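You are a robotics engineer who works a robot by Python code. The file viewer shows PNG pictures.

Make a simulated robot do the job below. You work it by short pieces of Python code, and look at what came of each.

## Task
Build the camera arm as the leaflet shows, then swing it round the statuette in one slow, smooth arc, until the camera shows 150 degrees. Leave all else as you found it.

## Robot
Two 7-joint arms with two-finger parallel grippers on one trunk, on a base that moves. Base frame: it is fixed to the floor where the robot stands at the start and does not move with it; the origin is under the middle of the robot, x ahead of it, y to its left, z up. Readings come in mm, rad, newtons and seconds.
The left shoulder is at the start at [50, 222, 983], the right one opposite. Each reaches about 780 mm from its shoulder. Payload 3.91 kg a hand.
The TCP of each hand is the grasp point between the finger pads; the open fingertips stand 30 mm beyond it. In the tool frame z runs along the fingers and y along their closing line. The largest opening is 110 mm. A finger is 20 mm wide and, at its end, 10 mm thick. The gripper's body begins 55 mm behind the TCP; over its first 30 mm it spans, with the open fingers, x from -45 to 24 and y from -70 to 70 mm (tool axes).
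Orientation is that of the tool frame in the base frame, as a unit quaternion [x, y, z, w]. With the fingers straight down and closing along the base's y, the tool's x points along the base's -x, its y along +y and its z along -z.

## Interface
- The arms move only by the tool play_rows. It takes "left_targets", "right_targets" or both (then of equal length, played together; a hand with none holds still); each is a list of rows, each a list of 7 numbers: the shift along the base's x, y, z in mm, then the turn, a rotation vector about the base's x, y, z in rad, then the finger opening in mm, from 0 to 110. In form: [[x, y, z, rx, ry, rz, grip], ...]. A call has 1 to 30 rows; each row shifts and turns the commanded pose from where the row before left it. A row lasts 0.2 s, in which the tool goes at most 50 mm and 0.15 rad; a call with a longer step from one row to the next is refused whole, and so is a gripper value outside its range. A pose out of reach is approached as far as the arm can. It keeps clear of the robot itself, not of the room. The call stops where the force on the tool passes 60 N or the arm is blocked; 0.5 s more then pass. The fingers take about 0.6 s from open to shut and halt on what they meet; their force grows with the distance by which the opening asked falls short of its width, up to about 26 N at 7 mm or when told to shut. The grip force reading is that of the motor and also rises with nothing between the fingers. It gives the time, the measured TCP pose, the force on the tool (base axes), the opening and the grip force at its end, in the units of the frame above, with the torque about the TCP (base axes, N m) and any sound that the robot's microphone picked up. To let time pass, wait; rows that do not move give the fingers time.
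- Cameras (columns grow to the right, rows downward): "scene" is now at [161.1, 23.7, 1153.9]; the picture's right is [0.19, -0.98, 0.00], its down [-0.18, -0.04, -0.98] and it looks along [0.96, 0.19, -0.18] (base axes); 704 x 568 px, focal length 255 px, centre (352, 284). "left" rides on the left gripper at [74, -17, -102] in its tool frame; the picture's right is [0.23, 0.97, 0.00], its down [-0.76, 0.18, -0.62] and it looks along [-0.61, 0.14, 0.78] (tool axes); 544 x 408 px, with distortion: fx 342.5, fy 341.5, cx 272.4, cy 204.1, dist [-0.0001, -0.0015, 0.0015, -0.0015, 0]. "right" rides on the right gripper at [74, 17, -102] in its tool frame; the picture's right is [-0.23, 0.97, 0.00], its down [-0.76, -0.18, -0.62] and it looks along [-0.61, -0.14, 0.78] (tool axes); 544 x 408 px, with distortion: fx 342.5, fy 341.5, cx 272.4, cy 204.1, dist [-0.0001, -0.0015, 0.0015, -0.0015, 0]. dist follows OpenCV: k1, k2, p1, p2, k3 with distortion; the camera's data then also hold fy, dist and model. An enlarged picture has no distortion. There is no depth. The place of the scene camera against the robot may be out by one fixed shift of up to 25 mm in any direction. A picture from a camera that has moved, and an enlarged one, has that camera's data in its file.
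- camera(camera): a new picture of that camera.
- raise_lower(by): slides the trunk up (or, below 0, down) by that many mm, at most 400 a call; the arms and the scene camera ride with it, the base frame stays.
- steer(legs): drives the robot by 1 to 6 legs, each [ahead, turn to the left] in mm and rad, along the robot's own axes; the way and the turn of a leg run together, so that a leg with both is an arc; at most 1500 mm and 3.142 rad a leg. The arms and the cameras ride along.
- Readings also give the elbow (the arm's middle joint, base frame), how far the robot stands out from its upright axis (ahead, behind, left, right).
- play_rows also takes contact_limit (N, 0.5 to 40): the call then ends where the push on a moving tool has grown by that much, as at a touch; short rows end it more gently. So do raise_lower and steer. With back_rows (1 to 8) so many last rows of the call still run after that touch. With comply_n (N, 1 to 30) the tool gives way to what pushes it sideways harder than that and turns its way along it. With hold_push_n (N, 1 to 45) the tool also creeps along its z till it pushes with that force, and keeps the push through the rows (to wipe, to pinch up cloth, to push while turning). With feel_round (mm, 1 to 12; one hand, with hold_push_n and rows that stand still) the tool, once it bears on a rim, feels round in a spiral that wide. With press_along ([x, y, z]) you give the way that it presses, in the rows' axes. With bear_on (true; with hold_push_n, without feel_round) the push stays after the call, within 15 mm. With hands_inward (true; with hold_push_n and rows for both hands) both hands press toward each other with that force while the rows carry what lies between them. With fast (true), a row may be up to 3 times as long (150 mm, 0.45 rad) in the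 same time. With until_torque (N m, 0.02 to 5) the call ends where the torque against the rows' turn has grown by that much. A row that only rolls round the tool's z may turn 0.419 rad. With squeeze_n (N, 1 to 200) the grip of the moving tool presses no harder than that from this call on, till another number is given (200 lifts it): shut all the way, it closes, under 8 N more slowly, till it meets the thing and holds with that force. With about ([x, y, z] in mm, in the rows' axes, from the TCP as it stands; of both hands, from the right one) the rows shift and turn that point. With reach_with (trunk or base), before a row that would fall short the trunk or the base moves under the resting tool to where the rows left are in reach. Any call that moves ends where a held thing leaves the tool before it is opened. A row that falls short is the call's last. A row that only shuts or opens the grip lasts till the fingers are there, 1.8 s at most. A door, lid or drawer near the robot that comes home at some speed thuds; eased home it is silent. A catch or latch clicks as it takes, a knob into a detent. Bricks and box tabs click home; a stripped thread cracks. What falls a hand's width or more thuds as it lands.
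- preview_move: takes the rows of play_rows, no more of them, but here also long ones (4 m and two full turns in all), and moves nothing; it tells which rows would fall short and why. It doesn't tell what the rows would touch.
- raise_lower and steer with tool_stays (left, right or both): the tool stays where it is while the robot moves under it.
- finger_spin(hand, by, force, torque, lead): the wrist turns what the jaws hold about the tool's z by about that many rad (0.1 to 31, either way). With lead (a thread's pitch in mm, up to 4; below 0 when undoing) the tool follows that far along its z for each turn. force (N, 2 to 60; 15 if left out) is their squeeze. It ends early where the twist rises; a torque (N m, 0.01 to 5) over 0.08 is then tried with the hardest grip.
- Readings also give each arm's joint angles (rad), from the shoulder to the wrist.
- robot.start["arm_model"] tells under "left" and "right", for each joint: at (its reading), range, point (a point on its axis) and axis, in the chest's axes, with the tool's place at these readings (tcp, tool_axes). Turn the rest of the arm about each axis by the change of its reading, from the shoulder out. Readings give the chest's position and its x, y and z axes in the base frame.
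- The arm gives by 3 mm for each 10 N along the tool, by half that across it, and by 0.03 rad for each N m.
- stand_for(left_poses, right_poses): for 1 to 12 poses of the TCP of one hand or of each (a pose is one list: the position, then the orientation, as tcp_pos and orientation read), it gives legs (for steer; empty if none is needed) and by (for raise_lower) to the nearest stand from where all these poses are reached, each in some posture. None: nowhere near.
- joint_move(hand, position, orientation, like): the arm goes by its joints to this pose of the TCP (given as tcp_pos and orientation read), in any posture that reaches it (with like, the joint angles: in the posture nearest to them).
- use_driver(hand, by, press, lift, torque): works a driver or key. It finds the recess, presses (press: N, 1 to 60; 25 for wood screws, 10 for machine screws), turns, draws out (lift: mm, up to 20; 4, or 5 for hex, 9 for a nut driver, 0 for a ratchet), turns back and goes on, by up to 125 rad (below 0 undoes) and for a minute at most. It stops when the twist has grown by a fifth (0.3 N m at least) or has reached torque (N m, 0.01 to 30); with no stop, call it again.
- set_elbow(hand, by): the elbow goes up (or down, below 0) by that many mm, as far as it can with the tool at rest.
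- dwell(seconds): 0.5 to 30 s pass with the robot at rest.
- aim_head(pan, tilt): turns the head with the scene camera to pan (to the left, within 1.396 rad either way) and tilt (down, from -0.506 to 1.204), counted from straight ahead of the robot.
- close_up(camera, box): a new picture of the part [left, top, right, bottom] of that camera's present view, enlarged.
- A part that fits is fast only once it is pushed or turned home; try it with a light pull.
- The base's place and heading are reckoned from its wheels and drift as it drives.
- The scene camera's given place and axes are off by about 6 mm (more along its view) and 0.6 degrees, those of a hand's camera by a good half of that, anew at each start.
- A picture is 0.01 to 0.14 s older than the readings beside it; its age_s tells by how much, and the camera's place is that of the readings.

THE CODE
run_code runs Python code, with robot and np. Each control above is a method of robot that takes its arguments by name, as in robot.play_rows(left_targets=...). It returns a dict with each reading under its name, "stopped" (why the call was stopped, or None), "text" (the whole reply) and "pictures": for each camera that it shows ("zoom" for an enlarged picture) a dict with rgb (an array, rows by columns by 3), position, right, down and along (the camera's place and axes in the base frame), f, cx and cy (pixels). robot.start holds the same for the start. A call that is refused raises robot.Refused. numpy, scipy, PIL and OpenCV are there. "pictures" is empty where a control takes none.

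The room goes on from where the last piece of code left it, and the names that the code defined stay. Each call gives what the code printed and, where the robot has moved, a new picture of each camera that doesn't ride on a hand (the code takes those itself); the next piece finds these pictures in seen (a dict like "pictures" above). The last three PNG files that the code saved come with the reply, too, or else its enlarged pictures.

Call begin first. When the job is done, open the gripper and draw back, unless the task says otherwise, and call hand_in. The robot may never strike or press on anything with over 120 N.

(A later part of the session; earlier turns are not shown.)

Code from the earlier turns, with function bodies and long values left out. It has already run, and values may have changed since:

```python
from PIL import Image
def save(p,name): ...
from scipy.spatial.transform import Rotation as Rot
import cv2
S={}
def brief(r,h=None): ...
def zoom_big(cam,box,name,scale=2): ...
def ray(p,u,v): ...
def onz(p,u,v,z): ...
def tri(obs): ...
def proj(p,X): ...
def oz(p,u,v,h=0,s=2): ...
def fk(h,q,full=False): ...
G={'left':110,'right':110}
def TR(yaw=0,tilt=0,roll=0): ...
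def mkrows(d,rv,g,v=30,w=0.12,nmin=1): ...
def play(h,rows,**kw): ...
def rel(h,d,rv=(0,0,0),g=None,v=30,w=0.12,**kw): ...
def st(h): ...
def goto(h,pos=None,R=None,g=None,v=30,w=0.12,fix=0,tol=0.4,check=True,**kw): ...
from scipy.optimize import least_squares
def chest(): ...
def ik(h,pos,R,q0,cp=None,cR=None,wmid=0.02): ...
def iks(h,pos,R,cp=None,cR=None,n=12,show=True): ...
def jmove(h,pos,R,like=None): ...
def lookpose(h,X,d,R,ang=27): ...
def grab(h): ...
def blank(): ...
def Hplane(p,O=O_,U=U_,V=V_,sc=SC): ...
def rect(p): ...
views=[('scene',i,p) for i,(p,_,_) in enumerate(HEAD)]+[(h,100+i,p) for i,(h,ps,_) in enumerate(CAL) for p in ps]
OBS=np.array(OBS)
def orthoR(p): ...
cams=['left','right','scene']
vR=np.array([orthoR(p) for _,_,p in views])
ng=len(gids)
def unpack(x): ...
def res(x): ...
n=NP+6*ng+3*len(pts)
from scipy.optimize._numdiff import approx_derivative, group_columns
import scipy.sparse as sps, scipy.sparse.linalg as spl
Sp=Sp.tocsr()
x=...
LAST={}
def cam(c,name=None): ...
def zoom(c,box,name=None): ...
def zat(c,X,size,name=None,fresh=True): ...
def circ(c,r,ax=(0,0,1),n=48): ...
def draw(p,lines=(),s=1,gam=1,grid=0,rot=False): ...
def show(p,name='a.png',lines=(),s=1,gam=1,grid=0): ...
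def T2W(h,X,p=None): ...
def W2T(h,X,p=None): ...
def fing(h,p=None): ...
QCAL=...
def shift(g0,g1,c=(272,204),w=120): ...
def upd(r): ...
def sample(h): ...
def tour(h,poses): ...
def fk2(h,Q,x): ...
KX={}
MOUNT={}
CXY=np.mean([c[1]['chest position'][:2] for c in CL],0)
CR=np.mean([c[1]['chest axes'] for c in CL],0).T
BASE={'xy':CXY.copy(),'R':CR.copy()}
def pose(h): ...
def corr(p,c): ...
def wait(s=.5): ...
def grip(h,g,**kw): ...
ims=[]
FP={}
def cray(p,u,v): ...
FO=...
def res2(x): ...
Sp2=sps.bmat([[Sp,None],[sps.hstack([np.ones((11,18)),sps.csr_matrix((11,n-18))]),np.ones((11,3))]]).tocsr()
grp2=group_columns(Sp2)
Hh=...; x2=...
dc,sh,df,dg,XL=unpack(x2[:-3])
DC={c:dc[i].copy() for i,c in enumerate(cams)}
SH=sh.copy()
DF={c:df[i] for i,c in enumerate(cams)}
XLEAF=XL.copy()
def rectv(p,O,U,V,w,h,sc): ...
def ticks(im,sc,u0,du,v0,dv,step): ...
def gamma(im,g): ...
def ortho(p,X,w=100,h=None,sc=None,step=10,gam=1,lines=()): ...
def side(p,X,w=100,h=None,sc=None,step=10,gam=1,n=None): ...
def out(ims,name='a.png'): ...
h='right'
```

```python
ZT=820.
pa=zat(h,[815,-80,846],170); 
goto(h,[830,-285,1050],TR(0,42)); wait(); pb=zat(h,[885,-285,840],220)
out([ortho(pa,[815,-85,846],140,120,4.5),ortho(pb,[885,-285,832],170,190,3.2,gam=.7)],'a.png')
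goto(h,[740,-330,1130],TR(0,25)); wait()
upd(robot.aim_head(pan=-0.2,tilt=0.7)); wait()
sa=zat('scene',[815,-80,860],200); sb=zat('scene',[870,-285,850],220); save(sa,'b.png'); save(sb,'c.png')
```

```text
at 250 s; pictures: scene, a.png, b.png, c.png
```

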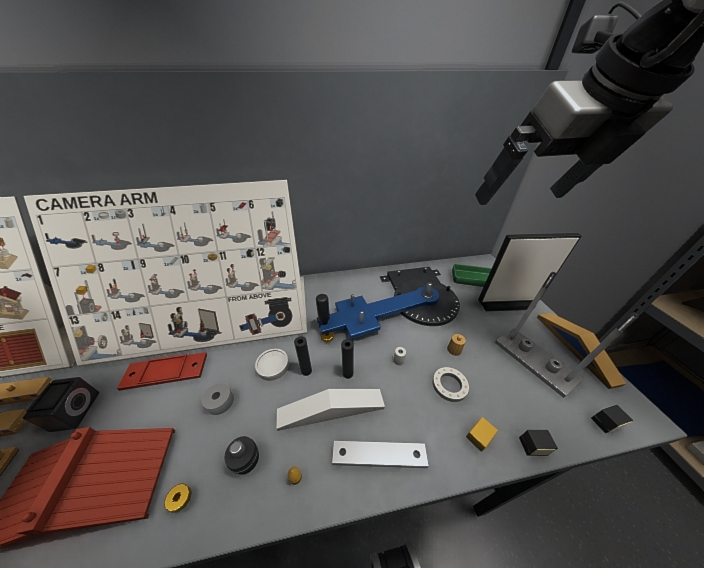

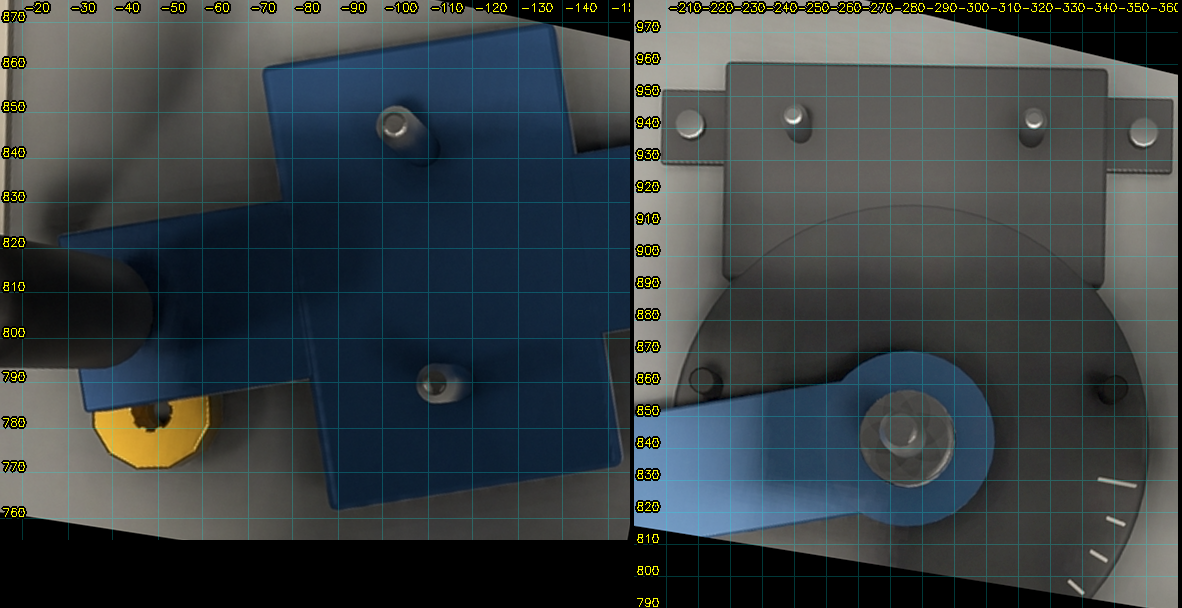

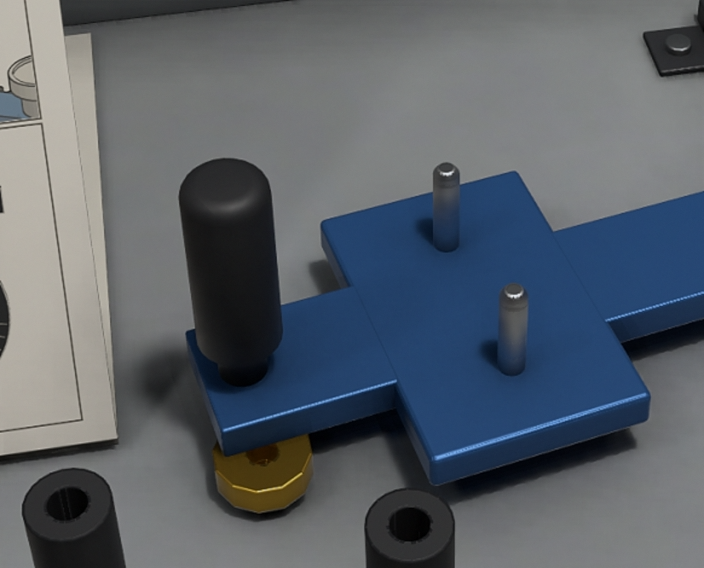

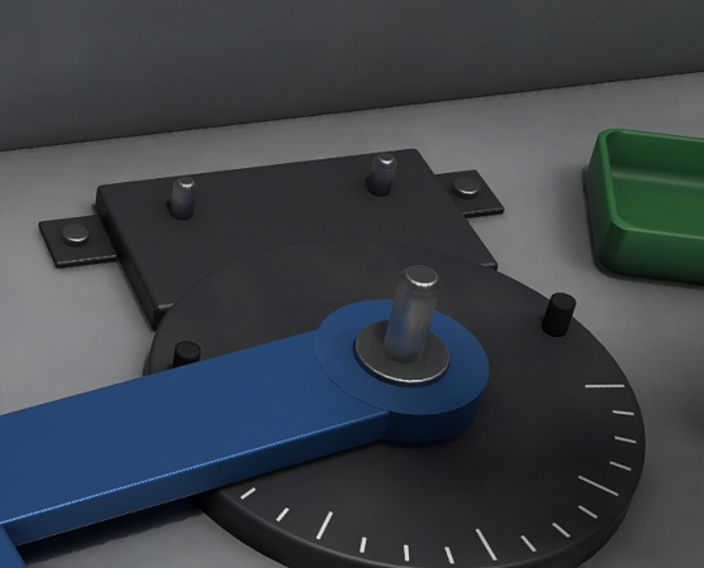

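```python
def oo(p,X,w,h,sc,u,v):
    "pixel of an ortho view -> observation"
    return (p,*proj(p,[X[0]+h/2-v/sc,X[1]+w/2-u/sc,X[2]]))
A=lambda u,v:oo(pa,[815,-85,846],140,120,4.5,u,v); B=lambda u,v:oo(pb,[885,-285,832],170,190,3.2,u-634,v)
for n,o in [('pin far top',[A(394,124),(sa,447,168)]),('pin near top',[A(434,385),(sa,515,291)]),('plate c',[A(333,507),(sa,433,458)]),('plate c2',[A(619,464),(sa,648,394)]),('plate c3',[A(265,69),(sa,323,221)]),('nut',[A(151,411),(sa,263,453)]),
  ('pivot top',[B(901,431),(sb,421,276)]),('washer',[B(907.5,438),(sb,402.5,350)]),('bp1',[B(793,115),(sb,185,183)]),('bp2',[B(1034,118),(sb,386,158)]),('base c',[B(727,63),(sb,99,187)]),('tab',[B(1172,173),(sb,503,208)])]:
    print(n,*tri(o))
def zon(p,u,v,xy):
    o,d=ray(p,u,v); s=((np.array(xy[:2])-o[:2])@d[:2])/(d[:2]@d[:2]); return o+s*d
print('handle foot',onz(sa,243,367,846))
out([side(sa,[804,-41,870],100,120,4,gam=.6),side(sb,[843,-285.5,850],100,80,5,gam=.7)])
```

```text
pin far top [ 841.24 -109.95  878.23] [0.95, 0.95]
pin near top [ 789.26 -117.91  878.1 ] [0.96, 0.96]
plate c [762.18 -89.81 846.95] [0.62, 0.62]
plate c2 [ 771.75 -153.06  846.83] [0.5, 0.5]
plate c3 [859.13 -74.83 846.53] [0.84, 0.84]
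nut [783.   -45.4  835.18] [0.94, 0.94]
pivot top [ 841.33 -286.65  879.59] [0.57, 0.57]
washer [ 841.49 -286.9   850.01] [0.62, 0.62]
bp1 [ 938.06 -252.52  847.1 ] [0.57, 0.57]
bp2 [ 936.85 -324.61  847.57] [0.83, 0.83]
base c [ 959.19 -229.94  833.27] [0.78, 0.78]
tab [ 927.98 -369.75  824.91] [0.32, 0.32]
handle foot [805.24 -44.19 846.  ]
at 250 s; pictures: a.png
```

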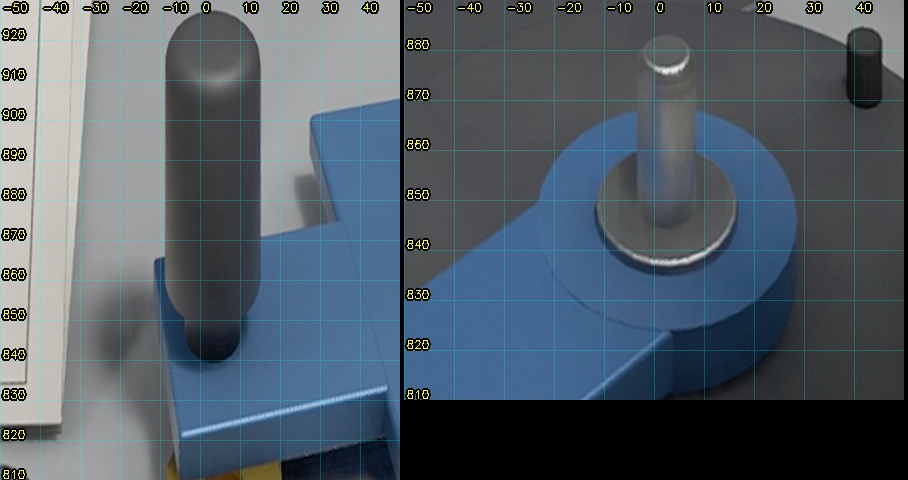

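```python
def look(h,X,d=260,yaw=0,tilt=38,ang=30):
    R=TR(yaw,tilt); goto(h,lookpose(h,X,d,R,ang),R); wait()
V={}
goto(h,[720,-100,1080],TR(15,30))
look(h,[715,105,835],290,20,30); V['dish']=zat(h,[738,68,832],110); V['grey']=zat(h,[688,150,842],110); V['t1']=zat(h,[715,5,860],130)
look(h,[600,130,835],300,35,20); V['lens']=zat(h,[592,98,850],110); V['nut1']=zat(h,[565,174,834],110)
goto(h,[720,-100,1080],TR(15,30)); look(h,[700,-110,835],290,10,30);V['t2']=zat(h,[697,-70,860],130); V['sp1']=zat(h,[704,-170,840],110)
out([ortho(V['dish'],[738,68,832],90,90,4),ortho(V['grey'],[688,150,842],90,90,4),ortho(V['lens'],[592,98,850],90,90,4,gam=.6)],'a.png')
out([ortho(V['nut1'],[565,174,834],60,60,5),ortho(V['t1'],[715,5,900],60,60,5,gam=.5),ortho(V['t2'],[697,-70,900],60,60,5,gam=.5),ortho(V['sp1'],[704,-170,848],60,60,5)],'b.png')
goto(h,[740,-330,1130],TR(0,25)); upd(robot.aim_head(pan=0.1,tilt=0.8)); wait()
```

```text
goto err right [ 0.36  1.48 -3.06] [-0.1  -0.12 -0.35]
at 264 s; pictures: scene, a.png, b.png
```

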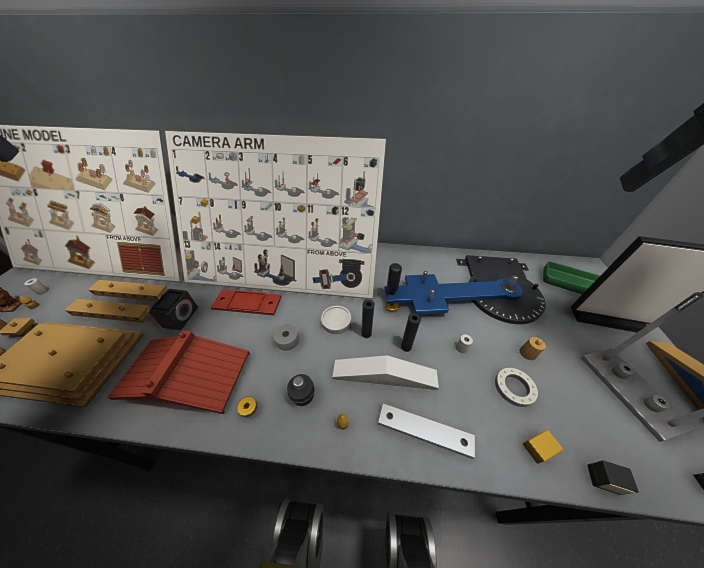

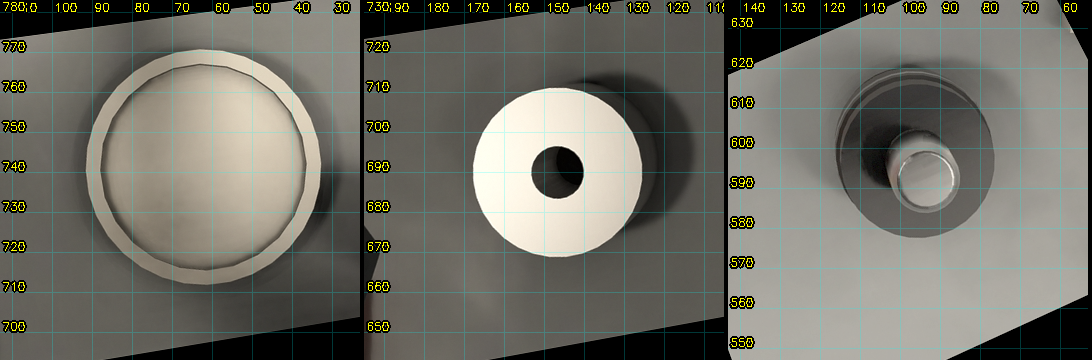

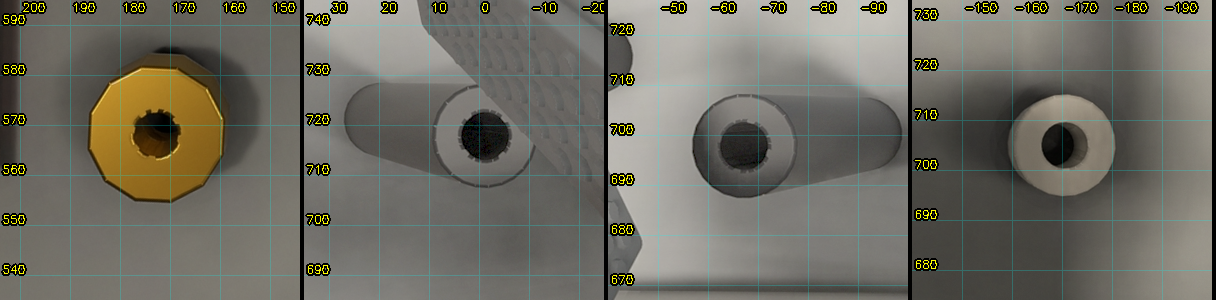

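```python
def cyl(xy,r,z0,z1): return [circ([*xy[:2],z0],r),circ([*xy[:2],z1],r)]
def crop(p,X,size,lines=(),gam=1,W=360,asp=1.0):
    "re-zoom picture p round X with overlay; returns image, and pseudo picture"
    u,v=proj(p,X); z=(np.array(X)-p['position'])@p['along']; k=W/(size*p['f']/z); Hh=int(W*asp)
    M=np.array([[k,0,W/2-k*u],[0,k,Hh/2-k*v]]); q=dict(p); q['rgb']=cv2.warpAffine(p['rgb'],M,(W,Hh),flags=cv2.INTER_CUBIC); q['f']=p['f']*k; q['cx']=p['cx']*k+M[0,2]; q['cy']=p['cy']*k+M[1,2]
    return draw(q,lines,gam=gam),q
def view(c,X,size,lines=(),gam=1,W=400,asp=1.0):
    return crop(zat(c,X,size*1.05*max(1,asp*1.34)),X,size,lines,gam,W,asp)
ims=[];Q={}
for n,X,sz,L,g in [('dish',[741,65,828],80,cyl([741.3,65.3],29,820,832),1),('grey',[690,147,832],70,cyl([690,146.7],21,820,844),1),('lens',[598,98,845],80,cyl([598,97.5],19,820,850),.55)]:
    im,Q[n]=view('scene',X,sz,L,g); ims.append(im)
out(ims,'a.png'); ims=[]
for n,X,sz,L,g in [('nut',[568,173,828],50,cyl([568,172.7],13.5,820,834),1),('t2',[698,-67,860],90,cyl([698,-67.2],10,820,900),.55),('sp1',[705,-170,835],50,cyl([705,-170],10,820,848),1)]:
    im,Q[n]=view('scene',X,sz,L,g); ims.append(im)
out(ims,'b.png')
```

```text
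at 264 s; pictures: a.png, b.png
```

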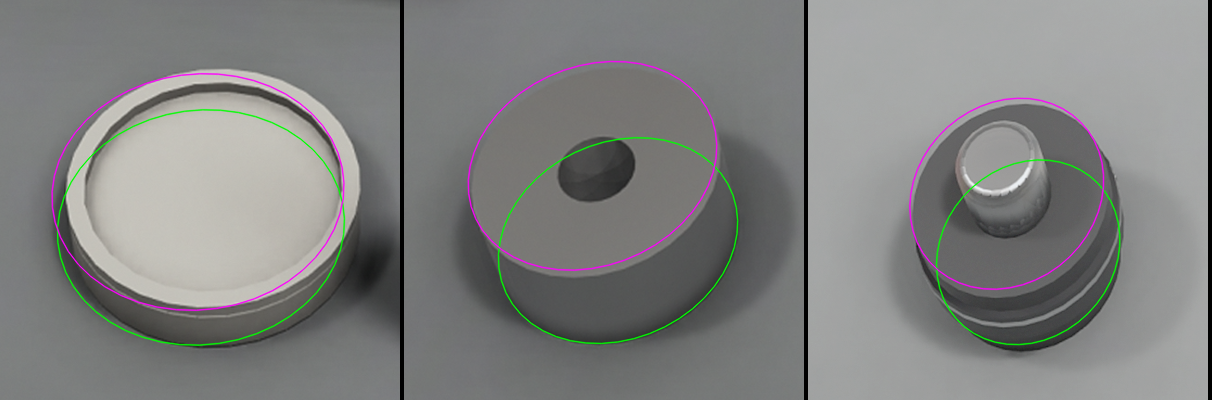

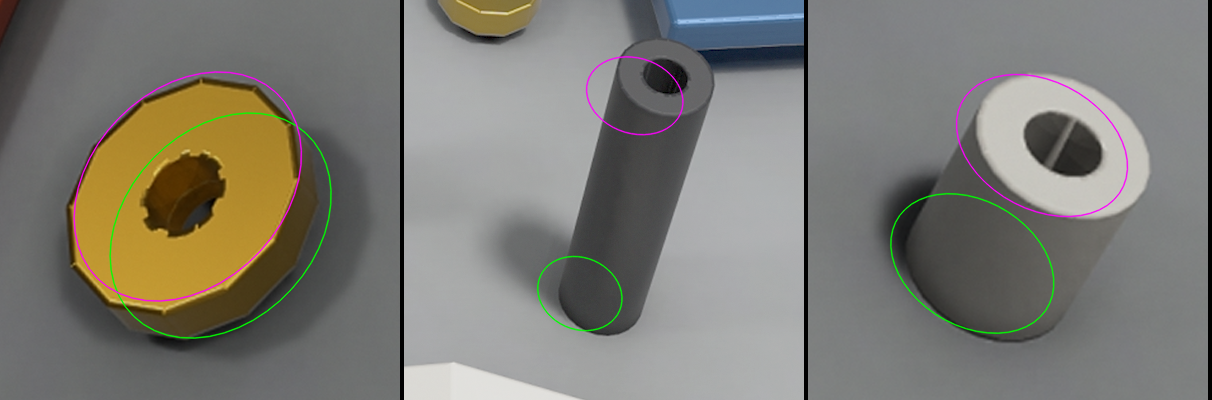

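```python
goto('right',[720,-150,1120],TR(30,50),g=40); goto('right',[690,10,1170],TR(88,88,0)); wait(); print(S['right_joint angles'])
upd(robot.aim_head(pan=-0.15,tilt=0.3)); wait()
p=zat('scene',T2W('right',[0,0,-80]),380); t,R=p['tool']['right']
w,hh,sc=320,220,3
im=gamma(rectv(p,T2W('right',[20,0,-100],p),R.apply([0,0,-1]),R.apply([-1,0,0]),w,hh,sc),.55); im=ticks(im,sc,-100+w/2,-1,20+hh/2,-1,20); out(im,'a.png')
print(W2T('right',p['position'],p))
```

```text
goto err right [-3.26 -2.87 -0.02] [ 0.    0.   -0.26]
[1.213, 0.773, -1.016, 2.047, -0.93, 0.538, -0.677]
[ 118.12 -223.58  -50.39]
at 271 s; pictures: scene, a.png
```

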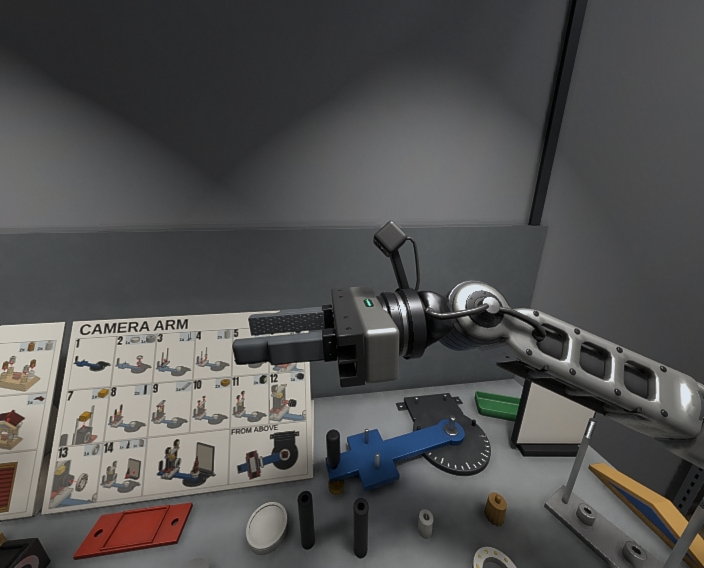

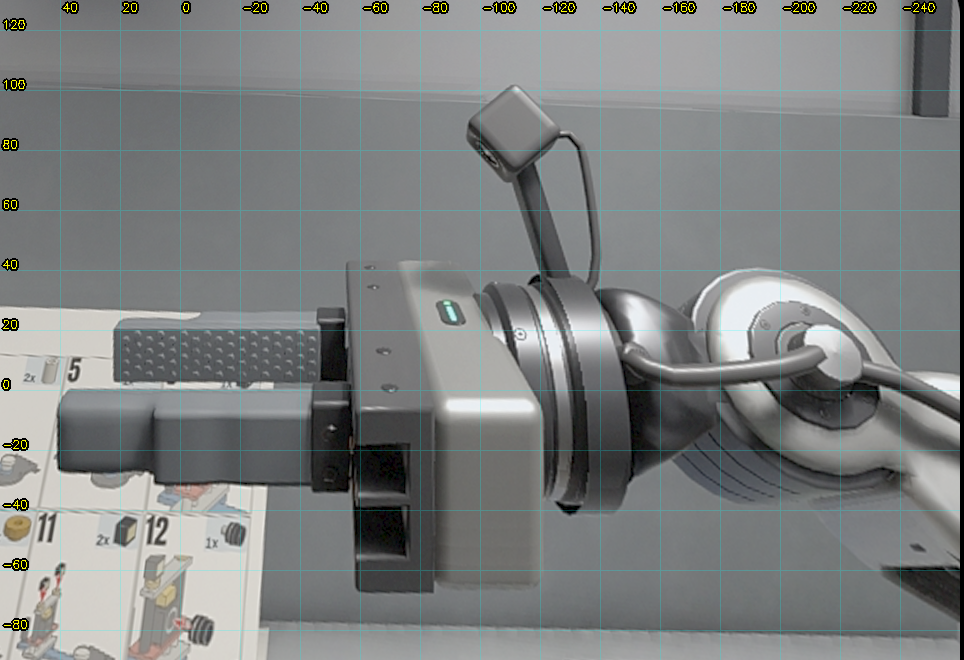

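```python
goto('right',[720,-150,1120],TR(30,40),g=110)
look(h,[655,-430,830],400,-20,30); V['car']=zat(h,[655,-440,830],260); V['car_f']=LAST[h]
look(h,[780,-440,830],400,-10,32); V['scr']=zat(h,[790,-450,830],260)
look(h,[620,-270,830],380,0,25); V['mid']=zat(h,[620,-270,830],330); V['midf']=LAST[h]
out([ortho(V['car'],[660,-450,828],190,220,2.6,step=20),ortho(V['scr'],[790,-450,830],220,200,2.6,step=20,gam=.7)],'a.png')
out([ortho(V['mid'],[620,-260,835],260,240,2.6,step=20)],'b.png')
goto(h,[720,-200,1200],TR(10,30)); upd(robot.aim_head(pan=-0.6,tilt=0.7)); wait()
V['hr']=zat('scene',[680,-450,900],400,'c.png')
```

```text
goto err right [-1.85  0.07 -2.38] [-0.18 -0.39  0.16]
  goto err right [-0.65 -2.17  4.23] [ 0.38  0.06 -0.37]
  goto err right [ 2.75  1.51 -3.93] [-0.05  0.09  0.02]
at 285 s; pictures: scene, a.png, b.png, c.png
```

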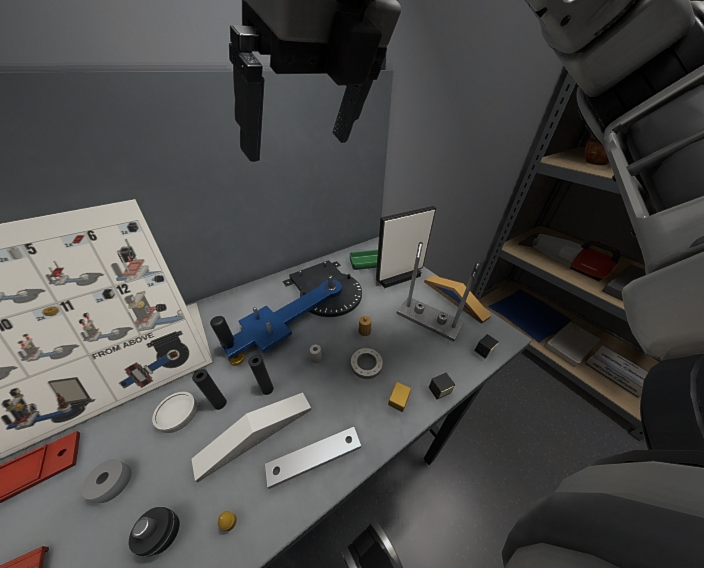

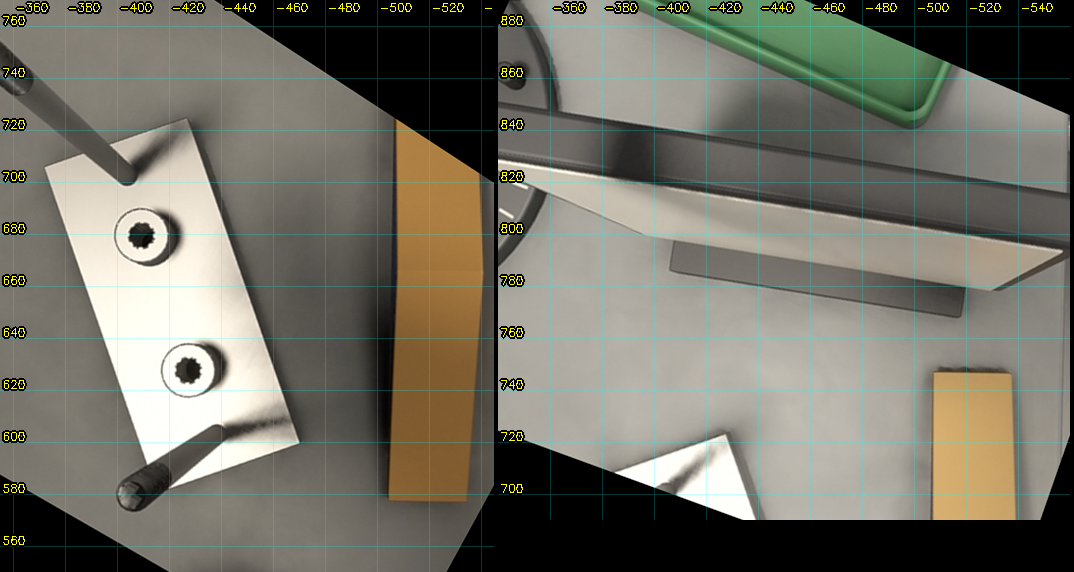

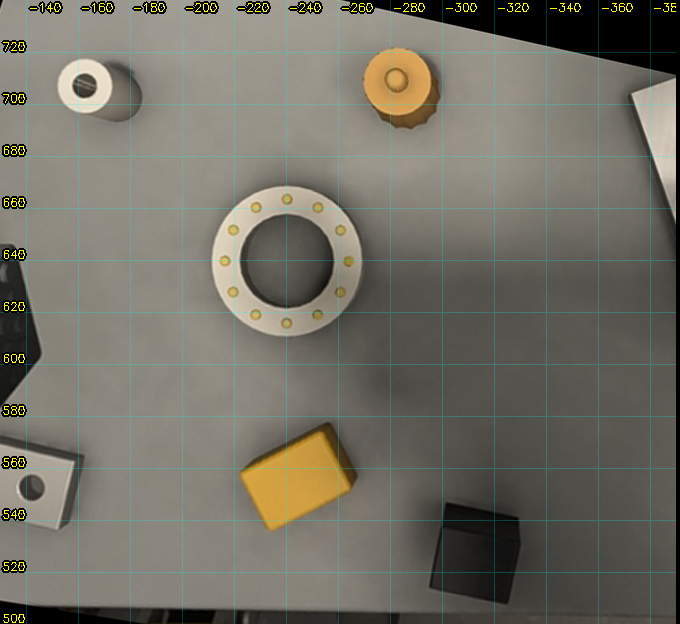

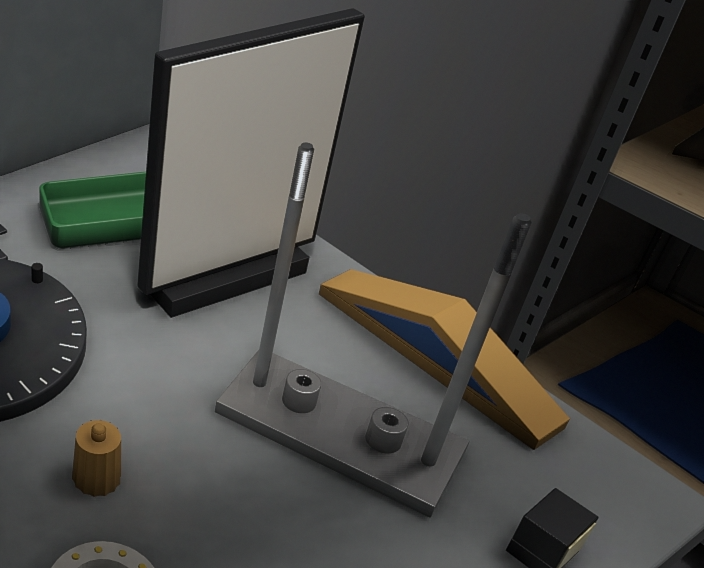

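```python
def pbox(c,sx,sy,z0,z1,yaw=0,d=8):
    g=np.array(np.meshgrid(np.linspace(-sx/2,sx/2,int(sx/d)+2),np.linspace(-sy/2,sy/2,int(sy/d)+2),np.linspace(z0,z1,int((z1-z0)/d)+2))).reshape(3,-1).T
    return Rot.from_euler('z',yaw,degrees=True).apply(g)+[c[0],c[1],0]
def pcyl(c,r,z0,z1,d=6): return np.vstack([circ([c[0],c[1],z],r,n=max(8,int(r)))for z in np.linspace(z0,z1,int((z1-z0)/d)+2)]+[[[c[0],c[1],z1]]])
cl=np.polyfit(XLEAF[:,2],XLEAF[:,0],1); print('leaflet x at z=820,1088',np.polyval(cl,[820,1088]))
OB={'leaf':np.array([[np.polyval(cl,z),y,z] for z in np.linspace(820,1090,25) for y in np.linspace(-6,870,80)]),
'wall':np.array([[998,y,z] for z in np.linspace(820,1400,30) for y in np.linspace(-560,880,70)]),
'table':np.array([[x,y,820] for x in np.arange(500,1000,10) for y in np.arange(-556,870,10)]),
'screen':np.vstack([pbox([792,-464],10,140,840,1012,-9),pbox([792,-464],30,115,820,840,-9)]),
'carriage':np.vstack([pbox([653,-421],130,58,820,828,19),pcyl([703,-404],4,828,1002),pcyl([603,-438],4,828,1002)]),
'pedO':pbox([662,-521],170,30,820,855),'pedW':pbox([642,-30],32,172,820,855),'column':pcyl([701,-286],15,820,866),'ring':pcyl([640,-240],29,820,831),
'batt':pbox([557,-244],26,38,820,840,25),'lamp1':pbox([531,-313],28,30,820,850,-10),'lamp2':pbox([535,-448],28,30,820,850,10),'bar':pbox([563,-90],28,135,820,828,-13),
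'sp1':pcyl([705,-170],10,820,849),'t1':pcyl([718,1],10,820,907),'t2':pcyl([698,-71],10,820,907),'dish':pcyl([741,62],29,820,833),'grey':pcyl([690,146.6],21,820,843),
'lens':np.vstack([pcyl([598,97.5],20,820,850),pcyl([598,97.5],8,850,868)]),'nut1':pcyl([568,173],14,820,834),'finial':pcyl([557,28],9,820,855),
'roof':np.vstack([pbox([620,305],135,195,820,840),pbox([620,305],135,100,840,865),pbox([620,305],135,20,865,895)]),'red':pbox([766,257],52,135,820,832),'camera':pbox([715,370],62,48,820,880),
'shrinebase':pbox([615,530],150,195,820,855),'beams':pbox([745,520],85,170,820,848),
'handle':pcyl([805,-43.5],12,846,921),'arm':np.vstack([pbox([823,-160],40,260,834,846,8.6),pbox([815.3,-113.5],90,64,834,846,8.6)]),'pins':np.vstack([pcyl([841.2,-109],4,846,878),pcyl([789.3,-117],4,846,878)]),
'base':np.vstack([pcyl([841.4,-286],74,820,832),pbox([925,-288],70,120,820,832),pcyl([841.4,-286],27,832,849),pcyl([841.4,-286],6,849,879)]),'tray':pbox([888,-465],60,125,820,845,-23)}
def sdbox(P,lo,hi):
    q=np.maximum(lo-P,P-hi); return np.linalg.norm(np.maximum(q,0),axis=1)+np.minimum(q.max(1),0)
def sdcap(P,a,b,r):
    s=np.clip((P-a)@(b-a)/((b-a)@(b-a)),0,1); return np.linalg.norm(P-a-s[:,None]*(b-a),axis=1)-r
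def clear(h,pos,R,gap=110,skip=(),lim=15,arm=True,q=None,quiet=False):
    s=1 if h=='right' else -1; g=gap/2; pos=np.array(pos,float)
    bx={'f+':([-10,g,6],[10,g+10,30]),'f-':([-10,-g-10,6],[10,-g,30]),'F+':([-13,g,-55],[13,g+17,6]),'F-':([-13,-g-17,-55],[13,-g,6]),'body':([-45,-70,-85],[24,70,-55]),'body2':([-30,-60,-105],[26,60,-85]),'cam':([68,s*19-20,-128],[104,s*19+20,-97])}
    caps={'flange':(pos+R.apply([0,0,-140]),pos+R.apply([0,0,-190]),42)}; info=''
    if arm:
        cp,cR=chest(); qq,e,el,mg=ik(h,pos,R,S[h+'_joint angles'] if q is None else q,wmid=.005); pts_=fk(h,qq,True)[2]@cR.T+cp
        caps['fore']=(pts_[5],pts_[3],48); caps['upper']=(pts_[3],pts_[1],55); info=f' q={qq} ikerr={e:.2f}'
    res_=[]
    for n,Pn in OB.items():
        if n in skip: continue
        Pl=R.inv().apply(Pn-pos); ds=[(sdbox(Pl,np.array(a),np.array(b)).min(),k) for k,(a,b) in bx.items()]+[(sdcap(Pn,*c).min(),k) for k,c in caps.items()]
        d,k=min(ds)
        if d<lim: res_.append((round(float(d)),n,k))
    if not quiet: print('clear',h,pos.round(),sorted(res_),info)
    return res_
def tcp_for(Gp,R,g=20): return np.array(Gp,float)-R.apply([0,0,g])
def fine(h,pos,R=None,g=None,v=12,w=.06,tol=.45,n=3,**kw):
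    "go and settle, with corrections"
    if g is not None: G[h]=g
    R=pose(h)[1] if R is None else R; pos=np.array(pos,float)
    for i in range(n):
        p0,R0=pose(h); d=pos-p0; rv=(R*R0.inv()).as_rotvec()
        if i and np.linalg.norm(d)<tol and np.linalg.norm(rv)<.004: break
        if i: d=d*.85; rv=rv*.8
        r=play(h,mkrows(d,rv,G[h],v,w)+[[0,0,0,0,0,0,G[h]]]*2,**kw)
        if r['stopped']: break
    p0,R0=pose(h); return pos-p0,np.degrees((R*R0.inv()).as_rotvec())
def down(h,dz,lim=4,v=3,**kw):
    z0=pose(h)[0][2]; r=rel(h,[0,0,-dz],v=max(v,dz/30+1e-6),contact_limit=lim,**kw); print('  went down %.1f of %.1f'%(z0-pose(h)[0][2],dz),S[h+'_wrist_force'],S[h+'_torque']); return r
R1=TR(35,30); clear(h,tcp_for([690,146.6,836.5],R1),R1,62,skip=['grey'])
R2=TR(0,30); clear(h,tcp_for([841.4,-286,865.5],R2),R2,62)
upd(robot.aim_head(pan=0,tilt=0.85))
goto(h,[720,-60,1080],TR(25,30)); goto(h,tcp_for([690,146.6,960],R1),R1,g=62); print(fine(h,tcp_for([690,146.6,875],R1),R1))
p=zat(h,[690,146.6,843],90); out(ortho(p,[690,146.6,843],70,70,7,lines=[circ([690,146.6,843],21),circ([690,146.6,843],6.5)]))
```

```text
leaflet x at z=820,1088 [804.98 958.14]
clear right [682. 141. 854.] [(3, 'table', 'f+')]  q=[ 1.37 -0.03 -1.81  1.7  -2.32  1.2   1.32] ikerr=0.00
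clear right [ 831. -286.  883.] [(5, 'base', 'f-'), (6, 'arm', 'f-')]  q=[ 1.25  1.03 -1.47  1.78 -2.17  1.07  0.89] ikerr=0.00
(array([ 0.21, -0.11, -0.87]), array([ 0.21, -0.24,  0.01]))
at 293 s; pictures: scene, a.png
```

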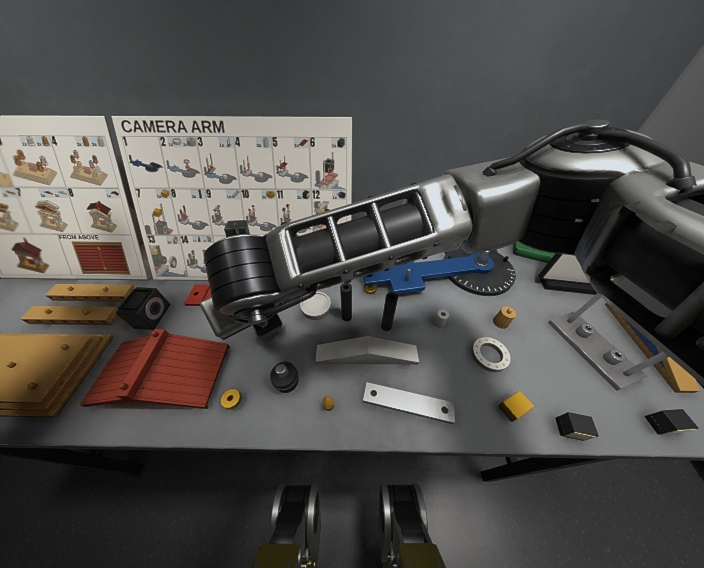

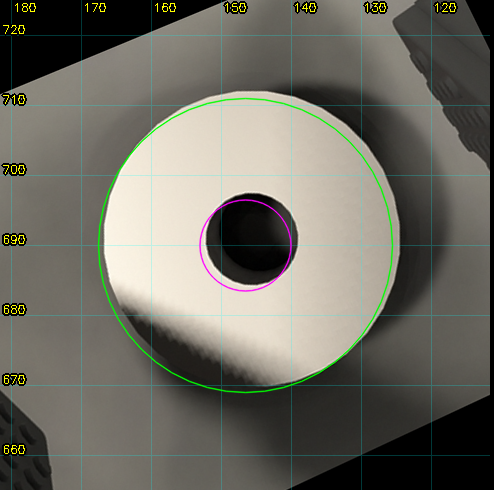

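```python
from scipy.ndimage import map_coordinates, gaussian_filter1d
def projN(p,X):
    d=np.asarray(X,float)-p['position']; z=d@p['along']; return np.stack([p['cx']+p['f']*(d@p['right'])/z,p['cy']+p.get('fy',p['f'])*(d@p['down'])/z],-1)
def fitc(p,c,r,rng=2.0,ax=(0,0,1),sign=0,arc=None,fixr=False):
    "fit a circle in the plane through c; sign=+1: brighter outside"
    ax=np.array(ax,float); ax/=np.linalg.norm(ax); a=np.cross([0,1,0] if abs(ax[1])<.9 else [1,0,0],ax); a/=np.linalg.norm(a); b=np.cross(ax,a); c=np.array(c,float)
    img=np.log(cv2.GaussianBlur(p['rgb'].astype(np.float32),(0,0),1.0)+15)
    th=np.radians(np.linspace(0,360,120,endpoint=False) if arc is None else np.linspace(arc[0],arc[1],90)); dirs=np.cos(th)[:,None]*a+np.sin(th)[:,None]*b; r0=r
    for rg in(rng,min(rng,.9),.5):
        s=np.arange(-rg,rg+.01,.04); X=c+(r+s)[None,:,None]*dirs[:,None,:]; uv=projN(p,X)
        gs=np.stack([gaussian_filter1d(map_coordinates(img[...,k],[uv[...,1],uv[...,0]],order=1,mode='nearest'),3,axis=1,order=1,mode='nearest') for k in range(3)])
        gm=np.sqrt((gs**2).sum(0)) if sign==0 else np.maximum(sign*gs.sum(0),0); k=gm.argmax(1); rr=r+s[k]; ok=(k>0)&(k<len(s)-1)
        pt=np.c_[rr*np.cos(th),rr*np.sin(th)][ok]
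        f=lambda x:np.linalg.norm(pt-x[:2],axis=1)-(r0 if fixr else x[2])
        sol=least_squares(f,[0,0,r],loss='soft_l1',f_scale=.15); sol=least_squares(f,sol.x,loss='cauchy',f_scale=.1)
        c=c+sol.x[0]*a+sol.x[1]*b; r=r0 if fixr else sol.x[2]
    return c,r,float((abs(sol.fun)<.15).sum()/len(th))
print(fitc(p,[690.9,145.6,843],21,sign=-1),fitc(p,[690.9,145.6,843],6.5,sign=1))
print(fine(h,tcp_for([690.9,145.6,837],R1),R1,v=6)); st(h)
grip(h,0,squeeze_n=18); st(h)
rel(h,[0,0,15],v=5); rel(h,[0,0,85]); wait(); st(h)
p=zat(h,T2W(h,[0,0,18]),80); c=T2W(h,[0,0,20],p)+[0,0,6]; c1=fitc(p,c,21,sign=-1); c2=fitc(p,c,6.5); print(c,c1,c2)
out(ortho(p,c,70,70,6,lines=[circ(c1[0],c1[1]),circ(c2[0],c2[1])]))
```

```text
(array([690.94, 145.64, 843.  ]), np.float64(21.20647295540834), 0.875) (array([690.9 , 145.68, 843.  ]), np.float64(6.454581557444291), 1.0)
(array([-0.53, -0.41, -1.06]), array([-0.1 ,  0.02, -0.08]))
right: p=[683.24 140.27 855.38] F=[-0.2, 1.2, -0.3] T=[-0.02, 0.0, 0.03] gap=62.3 gf=0.0 t=296.7
right: p=[683.03 140.19 855.29] F=[-0.3, 0.0, -0.2] T=[0.03, -0.02, -0.02] gap=39.9 gf=15.7 t=298.4
right: p=[681.14 139.73 954.14] F=[0.1, -1.1, -1.2] T=[-0.03, -0.02, 0.03] gap=39.9 gf=15.8 t=301.0
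[689.58 145.53 943.04] (array([690.04, 145.57, 943.04]), np.float64(20.30126299801287), 0.5166666666666667) (array([689.42, 145.14, 943.04]), np.float64(6.507299151790133), 1.0)
at 301 s; pictures: scene, a.png
```

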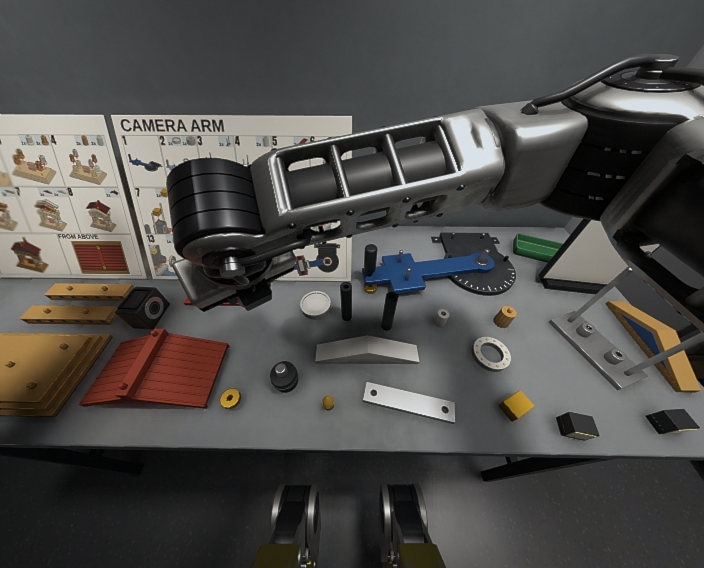

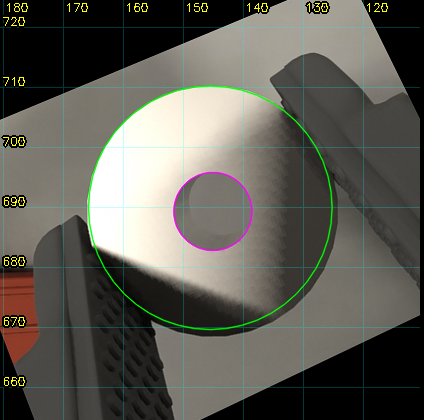

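```python
cc=fitc(p,c-[0,0,1.1],6.5)[0]; HT=W2T(h,cc,p); print(HT)   # top centre of the hole in the tool
def tcp_at(X,R,T): return np.array(X,float)-R.apply(T)
goto(h,tcp_at([700,60,1010],R1,HT),TR(28,30)); goto(h,tcp_at([800,-230,990],R2,HT),R2)
print(fine(h,tcp_at([841.4-32,-286,915],R2,HT),R2,v=20))
p=zat(h,[841.4,-286,870],60); w_=fitc(p,[841.4,-286,849],14); pt=fitc(p,[841.4,-286,878.5],4.5,rng=1.5); print(w_,pt)
i1=ortho(p,[841.4,-286,878.5],40,40,10,lines=[circ(w_[0],w_[1]),circ(pt[0],pt[1])])
print(fine(h,tcp_at([*pt[0][:2],906],R2,HT),R2))
p=zat(h,T2W(h,HT),50); c=T2W(h,HT,p); print(c,fitc(p,c,6.5))
i2=ortho(p,[c[0],c[1],880],30,30,13,step=5,lines=[circ(c,6.5),circ(c-[0,0,23],6.5),circ(pt[0],pt[1])]); out([i1,i2])
```

```text
[ 2.12  0.09 15.56]
(array([-0.35, -0.41,  0.01]), array([ 0.06, -0.28,  0.23]))
(array([ 842.76, -286.09,  849.  ]), np.float64(14.156778635608756), 0.525) (array([ 842.21, -286.29,  878.5 ]), np.float64(5.423199797910263), 0.36666666666666664)
(array([ 0.41, -0.23, -0.85]), array([0.08, 0.06, 0.2 ]))
[ 842.14 -286.06  906.98] (array([ 842.11, -286.04,  906.98]), np.float64(6.5680766585432115), 0.9416666666666667)
at 310 s; pictures: scene, a.png
```

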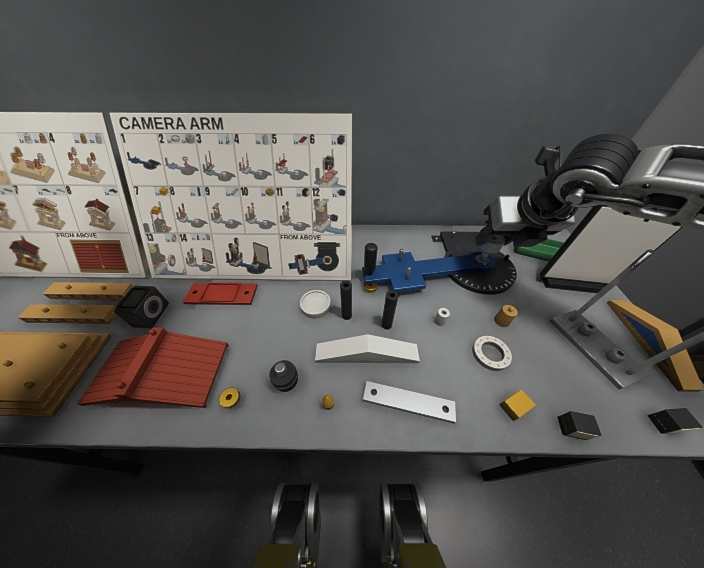

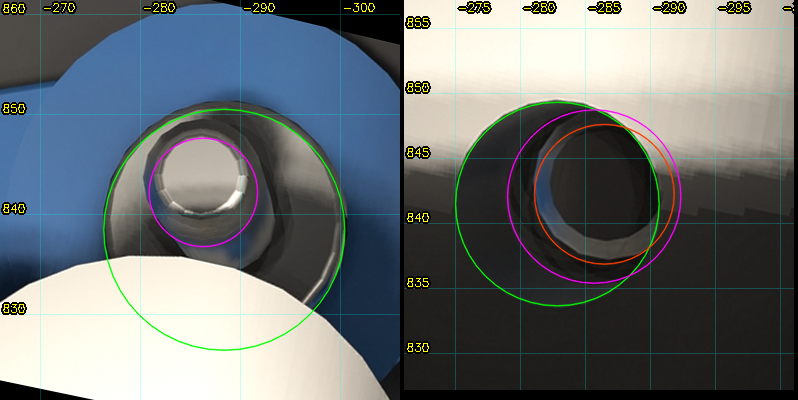

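```python
rel(h,[.7,-.2,0]); r=down(h,38,lim=5,v=2); wait(); st(h); print(T2W(h,HT))
p=zat(h,T2W(h,HT),60); out(ortho(p,T2W(h,HT,p),50,50,7))
```

```text
went down 35.4 of 38.0 [-1.0, -0.5, 4.0] [0.05, 0.04, -0.01]
right: p=[ 833.43 -286.73  883.26] F=[-1.7, -0.1, 2.6] T=[-0.02, -0.01, -0.01] gap=39.9 gf=15.5 t=315.9
[ 843.09 -286.86  870.87]
at 316 s; pictures: scene, a.png
```

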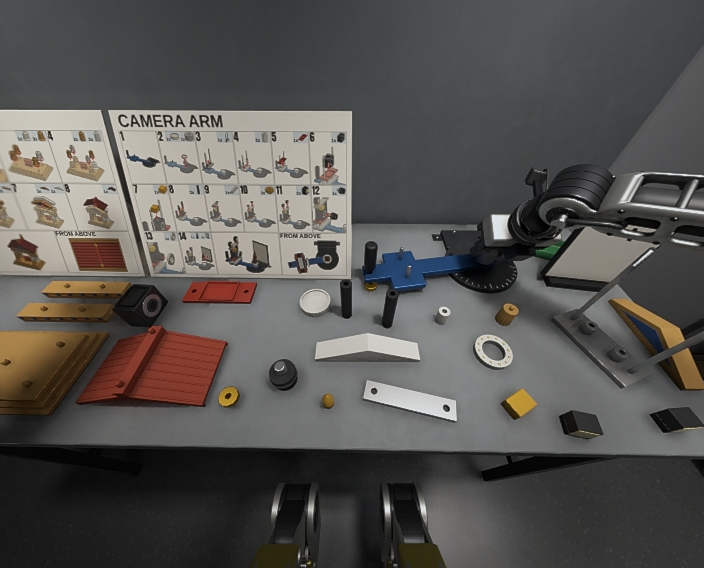

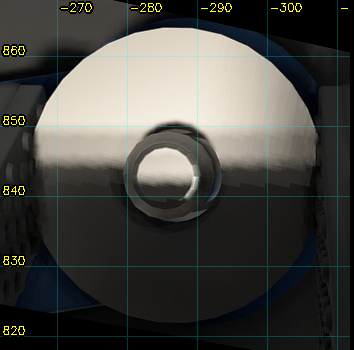

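```python
grip(h,60); rel(h,[0,0,20],v=8); rel(h,[-20,0,70]); del OB['grey']; OB['riser']=pcyl([843,-286.5],21,848,871)
PIV=np.array([843,-286.5,879.])
for yaw in(-35,-20,-10,0):
  for tilt in(15,30):
    R=TR(yaw,tilt); print(yaw,tilt,end=' '); clear(h,tcp_for([741,62,822+8*np.cos(np.radians(tilt))+10*np.sin(np.radians(tilt))],R,22),R,72,skip=['dish'])
```

```text
-35 15 clear right [736.  65. 854.] [(2, 'table', 'f-'), (4, 't1', 'F+')]  q=[ 1.45 -0.07 -1.78  1.37 -1.88  1.48  2.11] ikerr=0.00
-35 30 clear right [732.  68. 853.] [(3, 'table', 'f-'), (6, 't1', 'F+')]  q=[ 1.39 -0.15 -1.79  1.39 -2.14  1.67  2.22] ikerr=0.00
-20 15 clear right [736.  64. 854.] [(2, 't1', 'body'), (2, 'table', 'f+')]  q=[ 1.47 -0.02 -1.8   1.45 -1.9   1.41  1.89] ikerr=0.00
-20 30 clear right [731.  66. 853.] [(2, 't1', 'F+'), (2, 'table', 'f-')]  q=[ 1.32 -0.05 -1.72  1.54 -2.3   1.64  1.99] ikerr=0.00
-10 15 clear right [735.  63. 854.] [(-1, 't1', 'body'), (2, 'table', 'f-')]  q=[ 1.48  0.01 -1.81  1.49 -1.91  1.36  1.74] ikerr=0.00
-10 30 clear right [730.  64. 853.] [(1, 't1', 'F+'), (2, 'table', 'f+')]  q=[ 1.46 -0.03 -1.87  1.62 -2.21  1.46  1.95] ikerr=0.00
0 15 clear right [735.  62. 854.] [(-4, 't1', 'body'), (4, 'table', 'f-')]  q=[ 1.47  0.04 -1.8   1.53 -1.93  1.32  1.57] ikerr=0.00
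0 30 clear right [730.  62. 853.] [(-3, 't1', 'body'), (4, 'table', 'f-')]  q=[ 1.46  0.04 -1.87  1.68 -2.25  1.38  1.81] ikerr=0.00
at 319 s; pictures: scene
```

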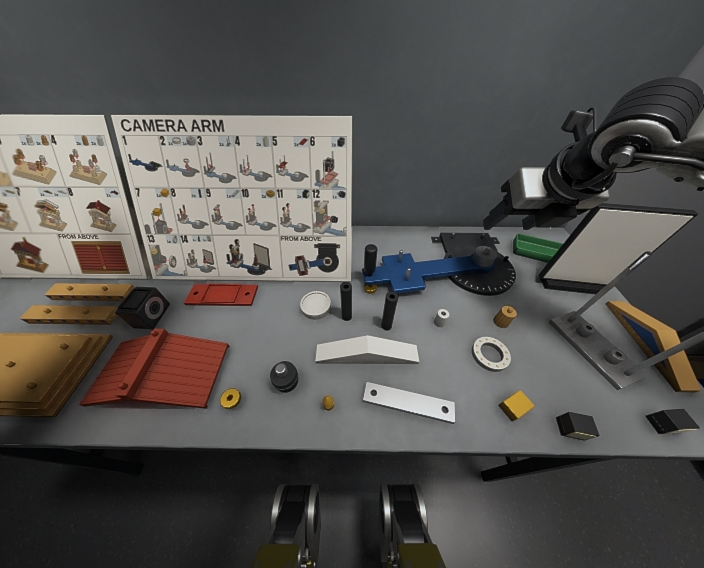

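```python
R1=TR(-45,30); clear(h,tcp_for([741,62,834],R1,22),R1,68,skip=['dish'])
goto(h,[760,-150,1020],TR(-10,30)); goto(h,tcp_for([741,62,980],R1,22),R1,g=68); print(fine(h,tcp_for([741,62,900],R1,22),R1)); print(S['right_joint angles'],S['right_elbow'])
p=zat(h,[741,62,833],100); c1=fitc(p,[741.3,62,833],29,sign=-1); c2=fitc(p,[741.3,62,833],25.5); print(c1,c2)
out(ortho(p,[741,62,833],90,90,5,lines=[circ(c1[0],c1[1]),circ(c2[0],c2[1])]))
```

```text
clear right [733.  70. 853.] [(3, 'table', 'f-'), (12, 't1', 'f+')]  q=[ 1.38 -0.2  -1.78  1.28 -2.09  1.72  2.32] ikerr=0.00
  goto err right [1.08 0.41 3.73] [-0.02 -0.22  0.02]
  goto err right [ 1.72  2.16 -2.4 ] [-0.   -0.02 -0.37]
(array([-0.42, -0.69, -0.63]), array([-0.08,  0.12,  0.09]))
[1.681, -0.22, -1.876, 1.365, -1.765, 1.644, 2.372] [637.7, -137.2, 1163.9]
(array([741.96,  63.08, 833.  ]), np.float64(29.419181427112168), 1.0) (array([741.98,  63.07, 833.  ]), np.float64(25.661728325988076), 0.9916666666666667)
at 326 s; pictures: scene, a.png
```

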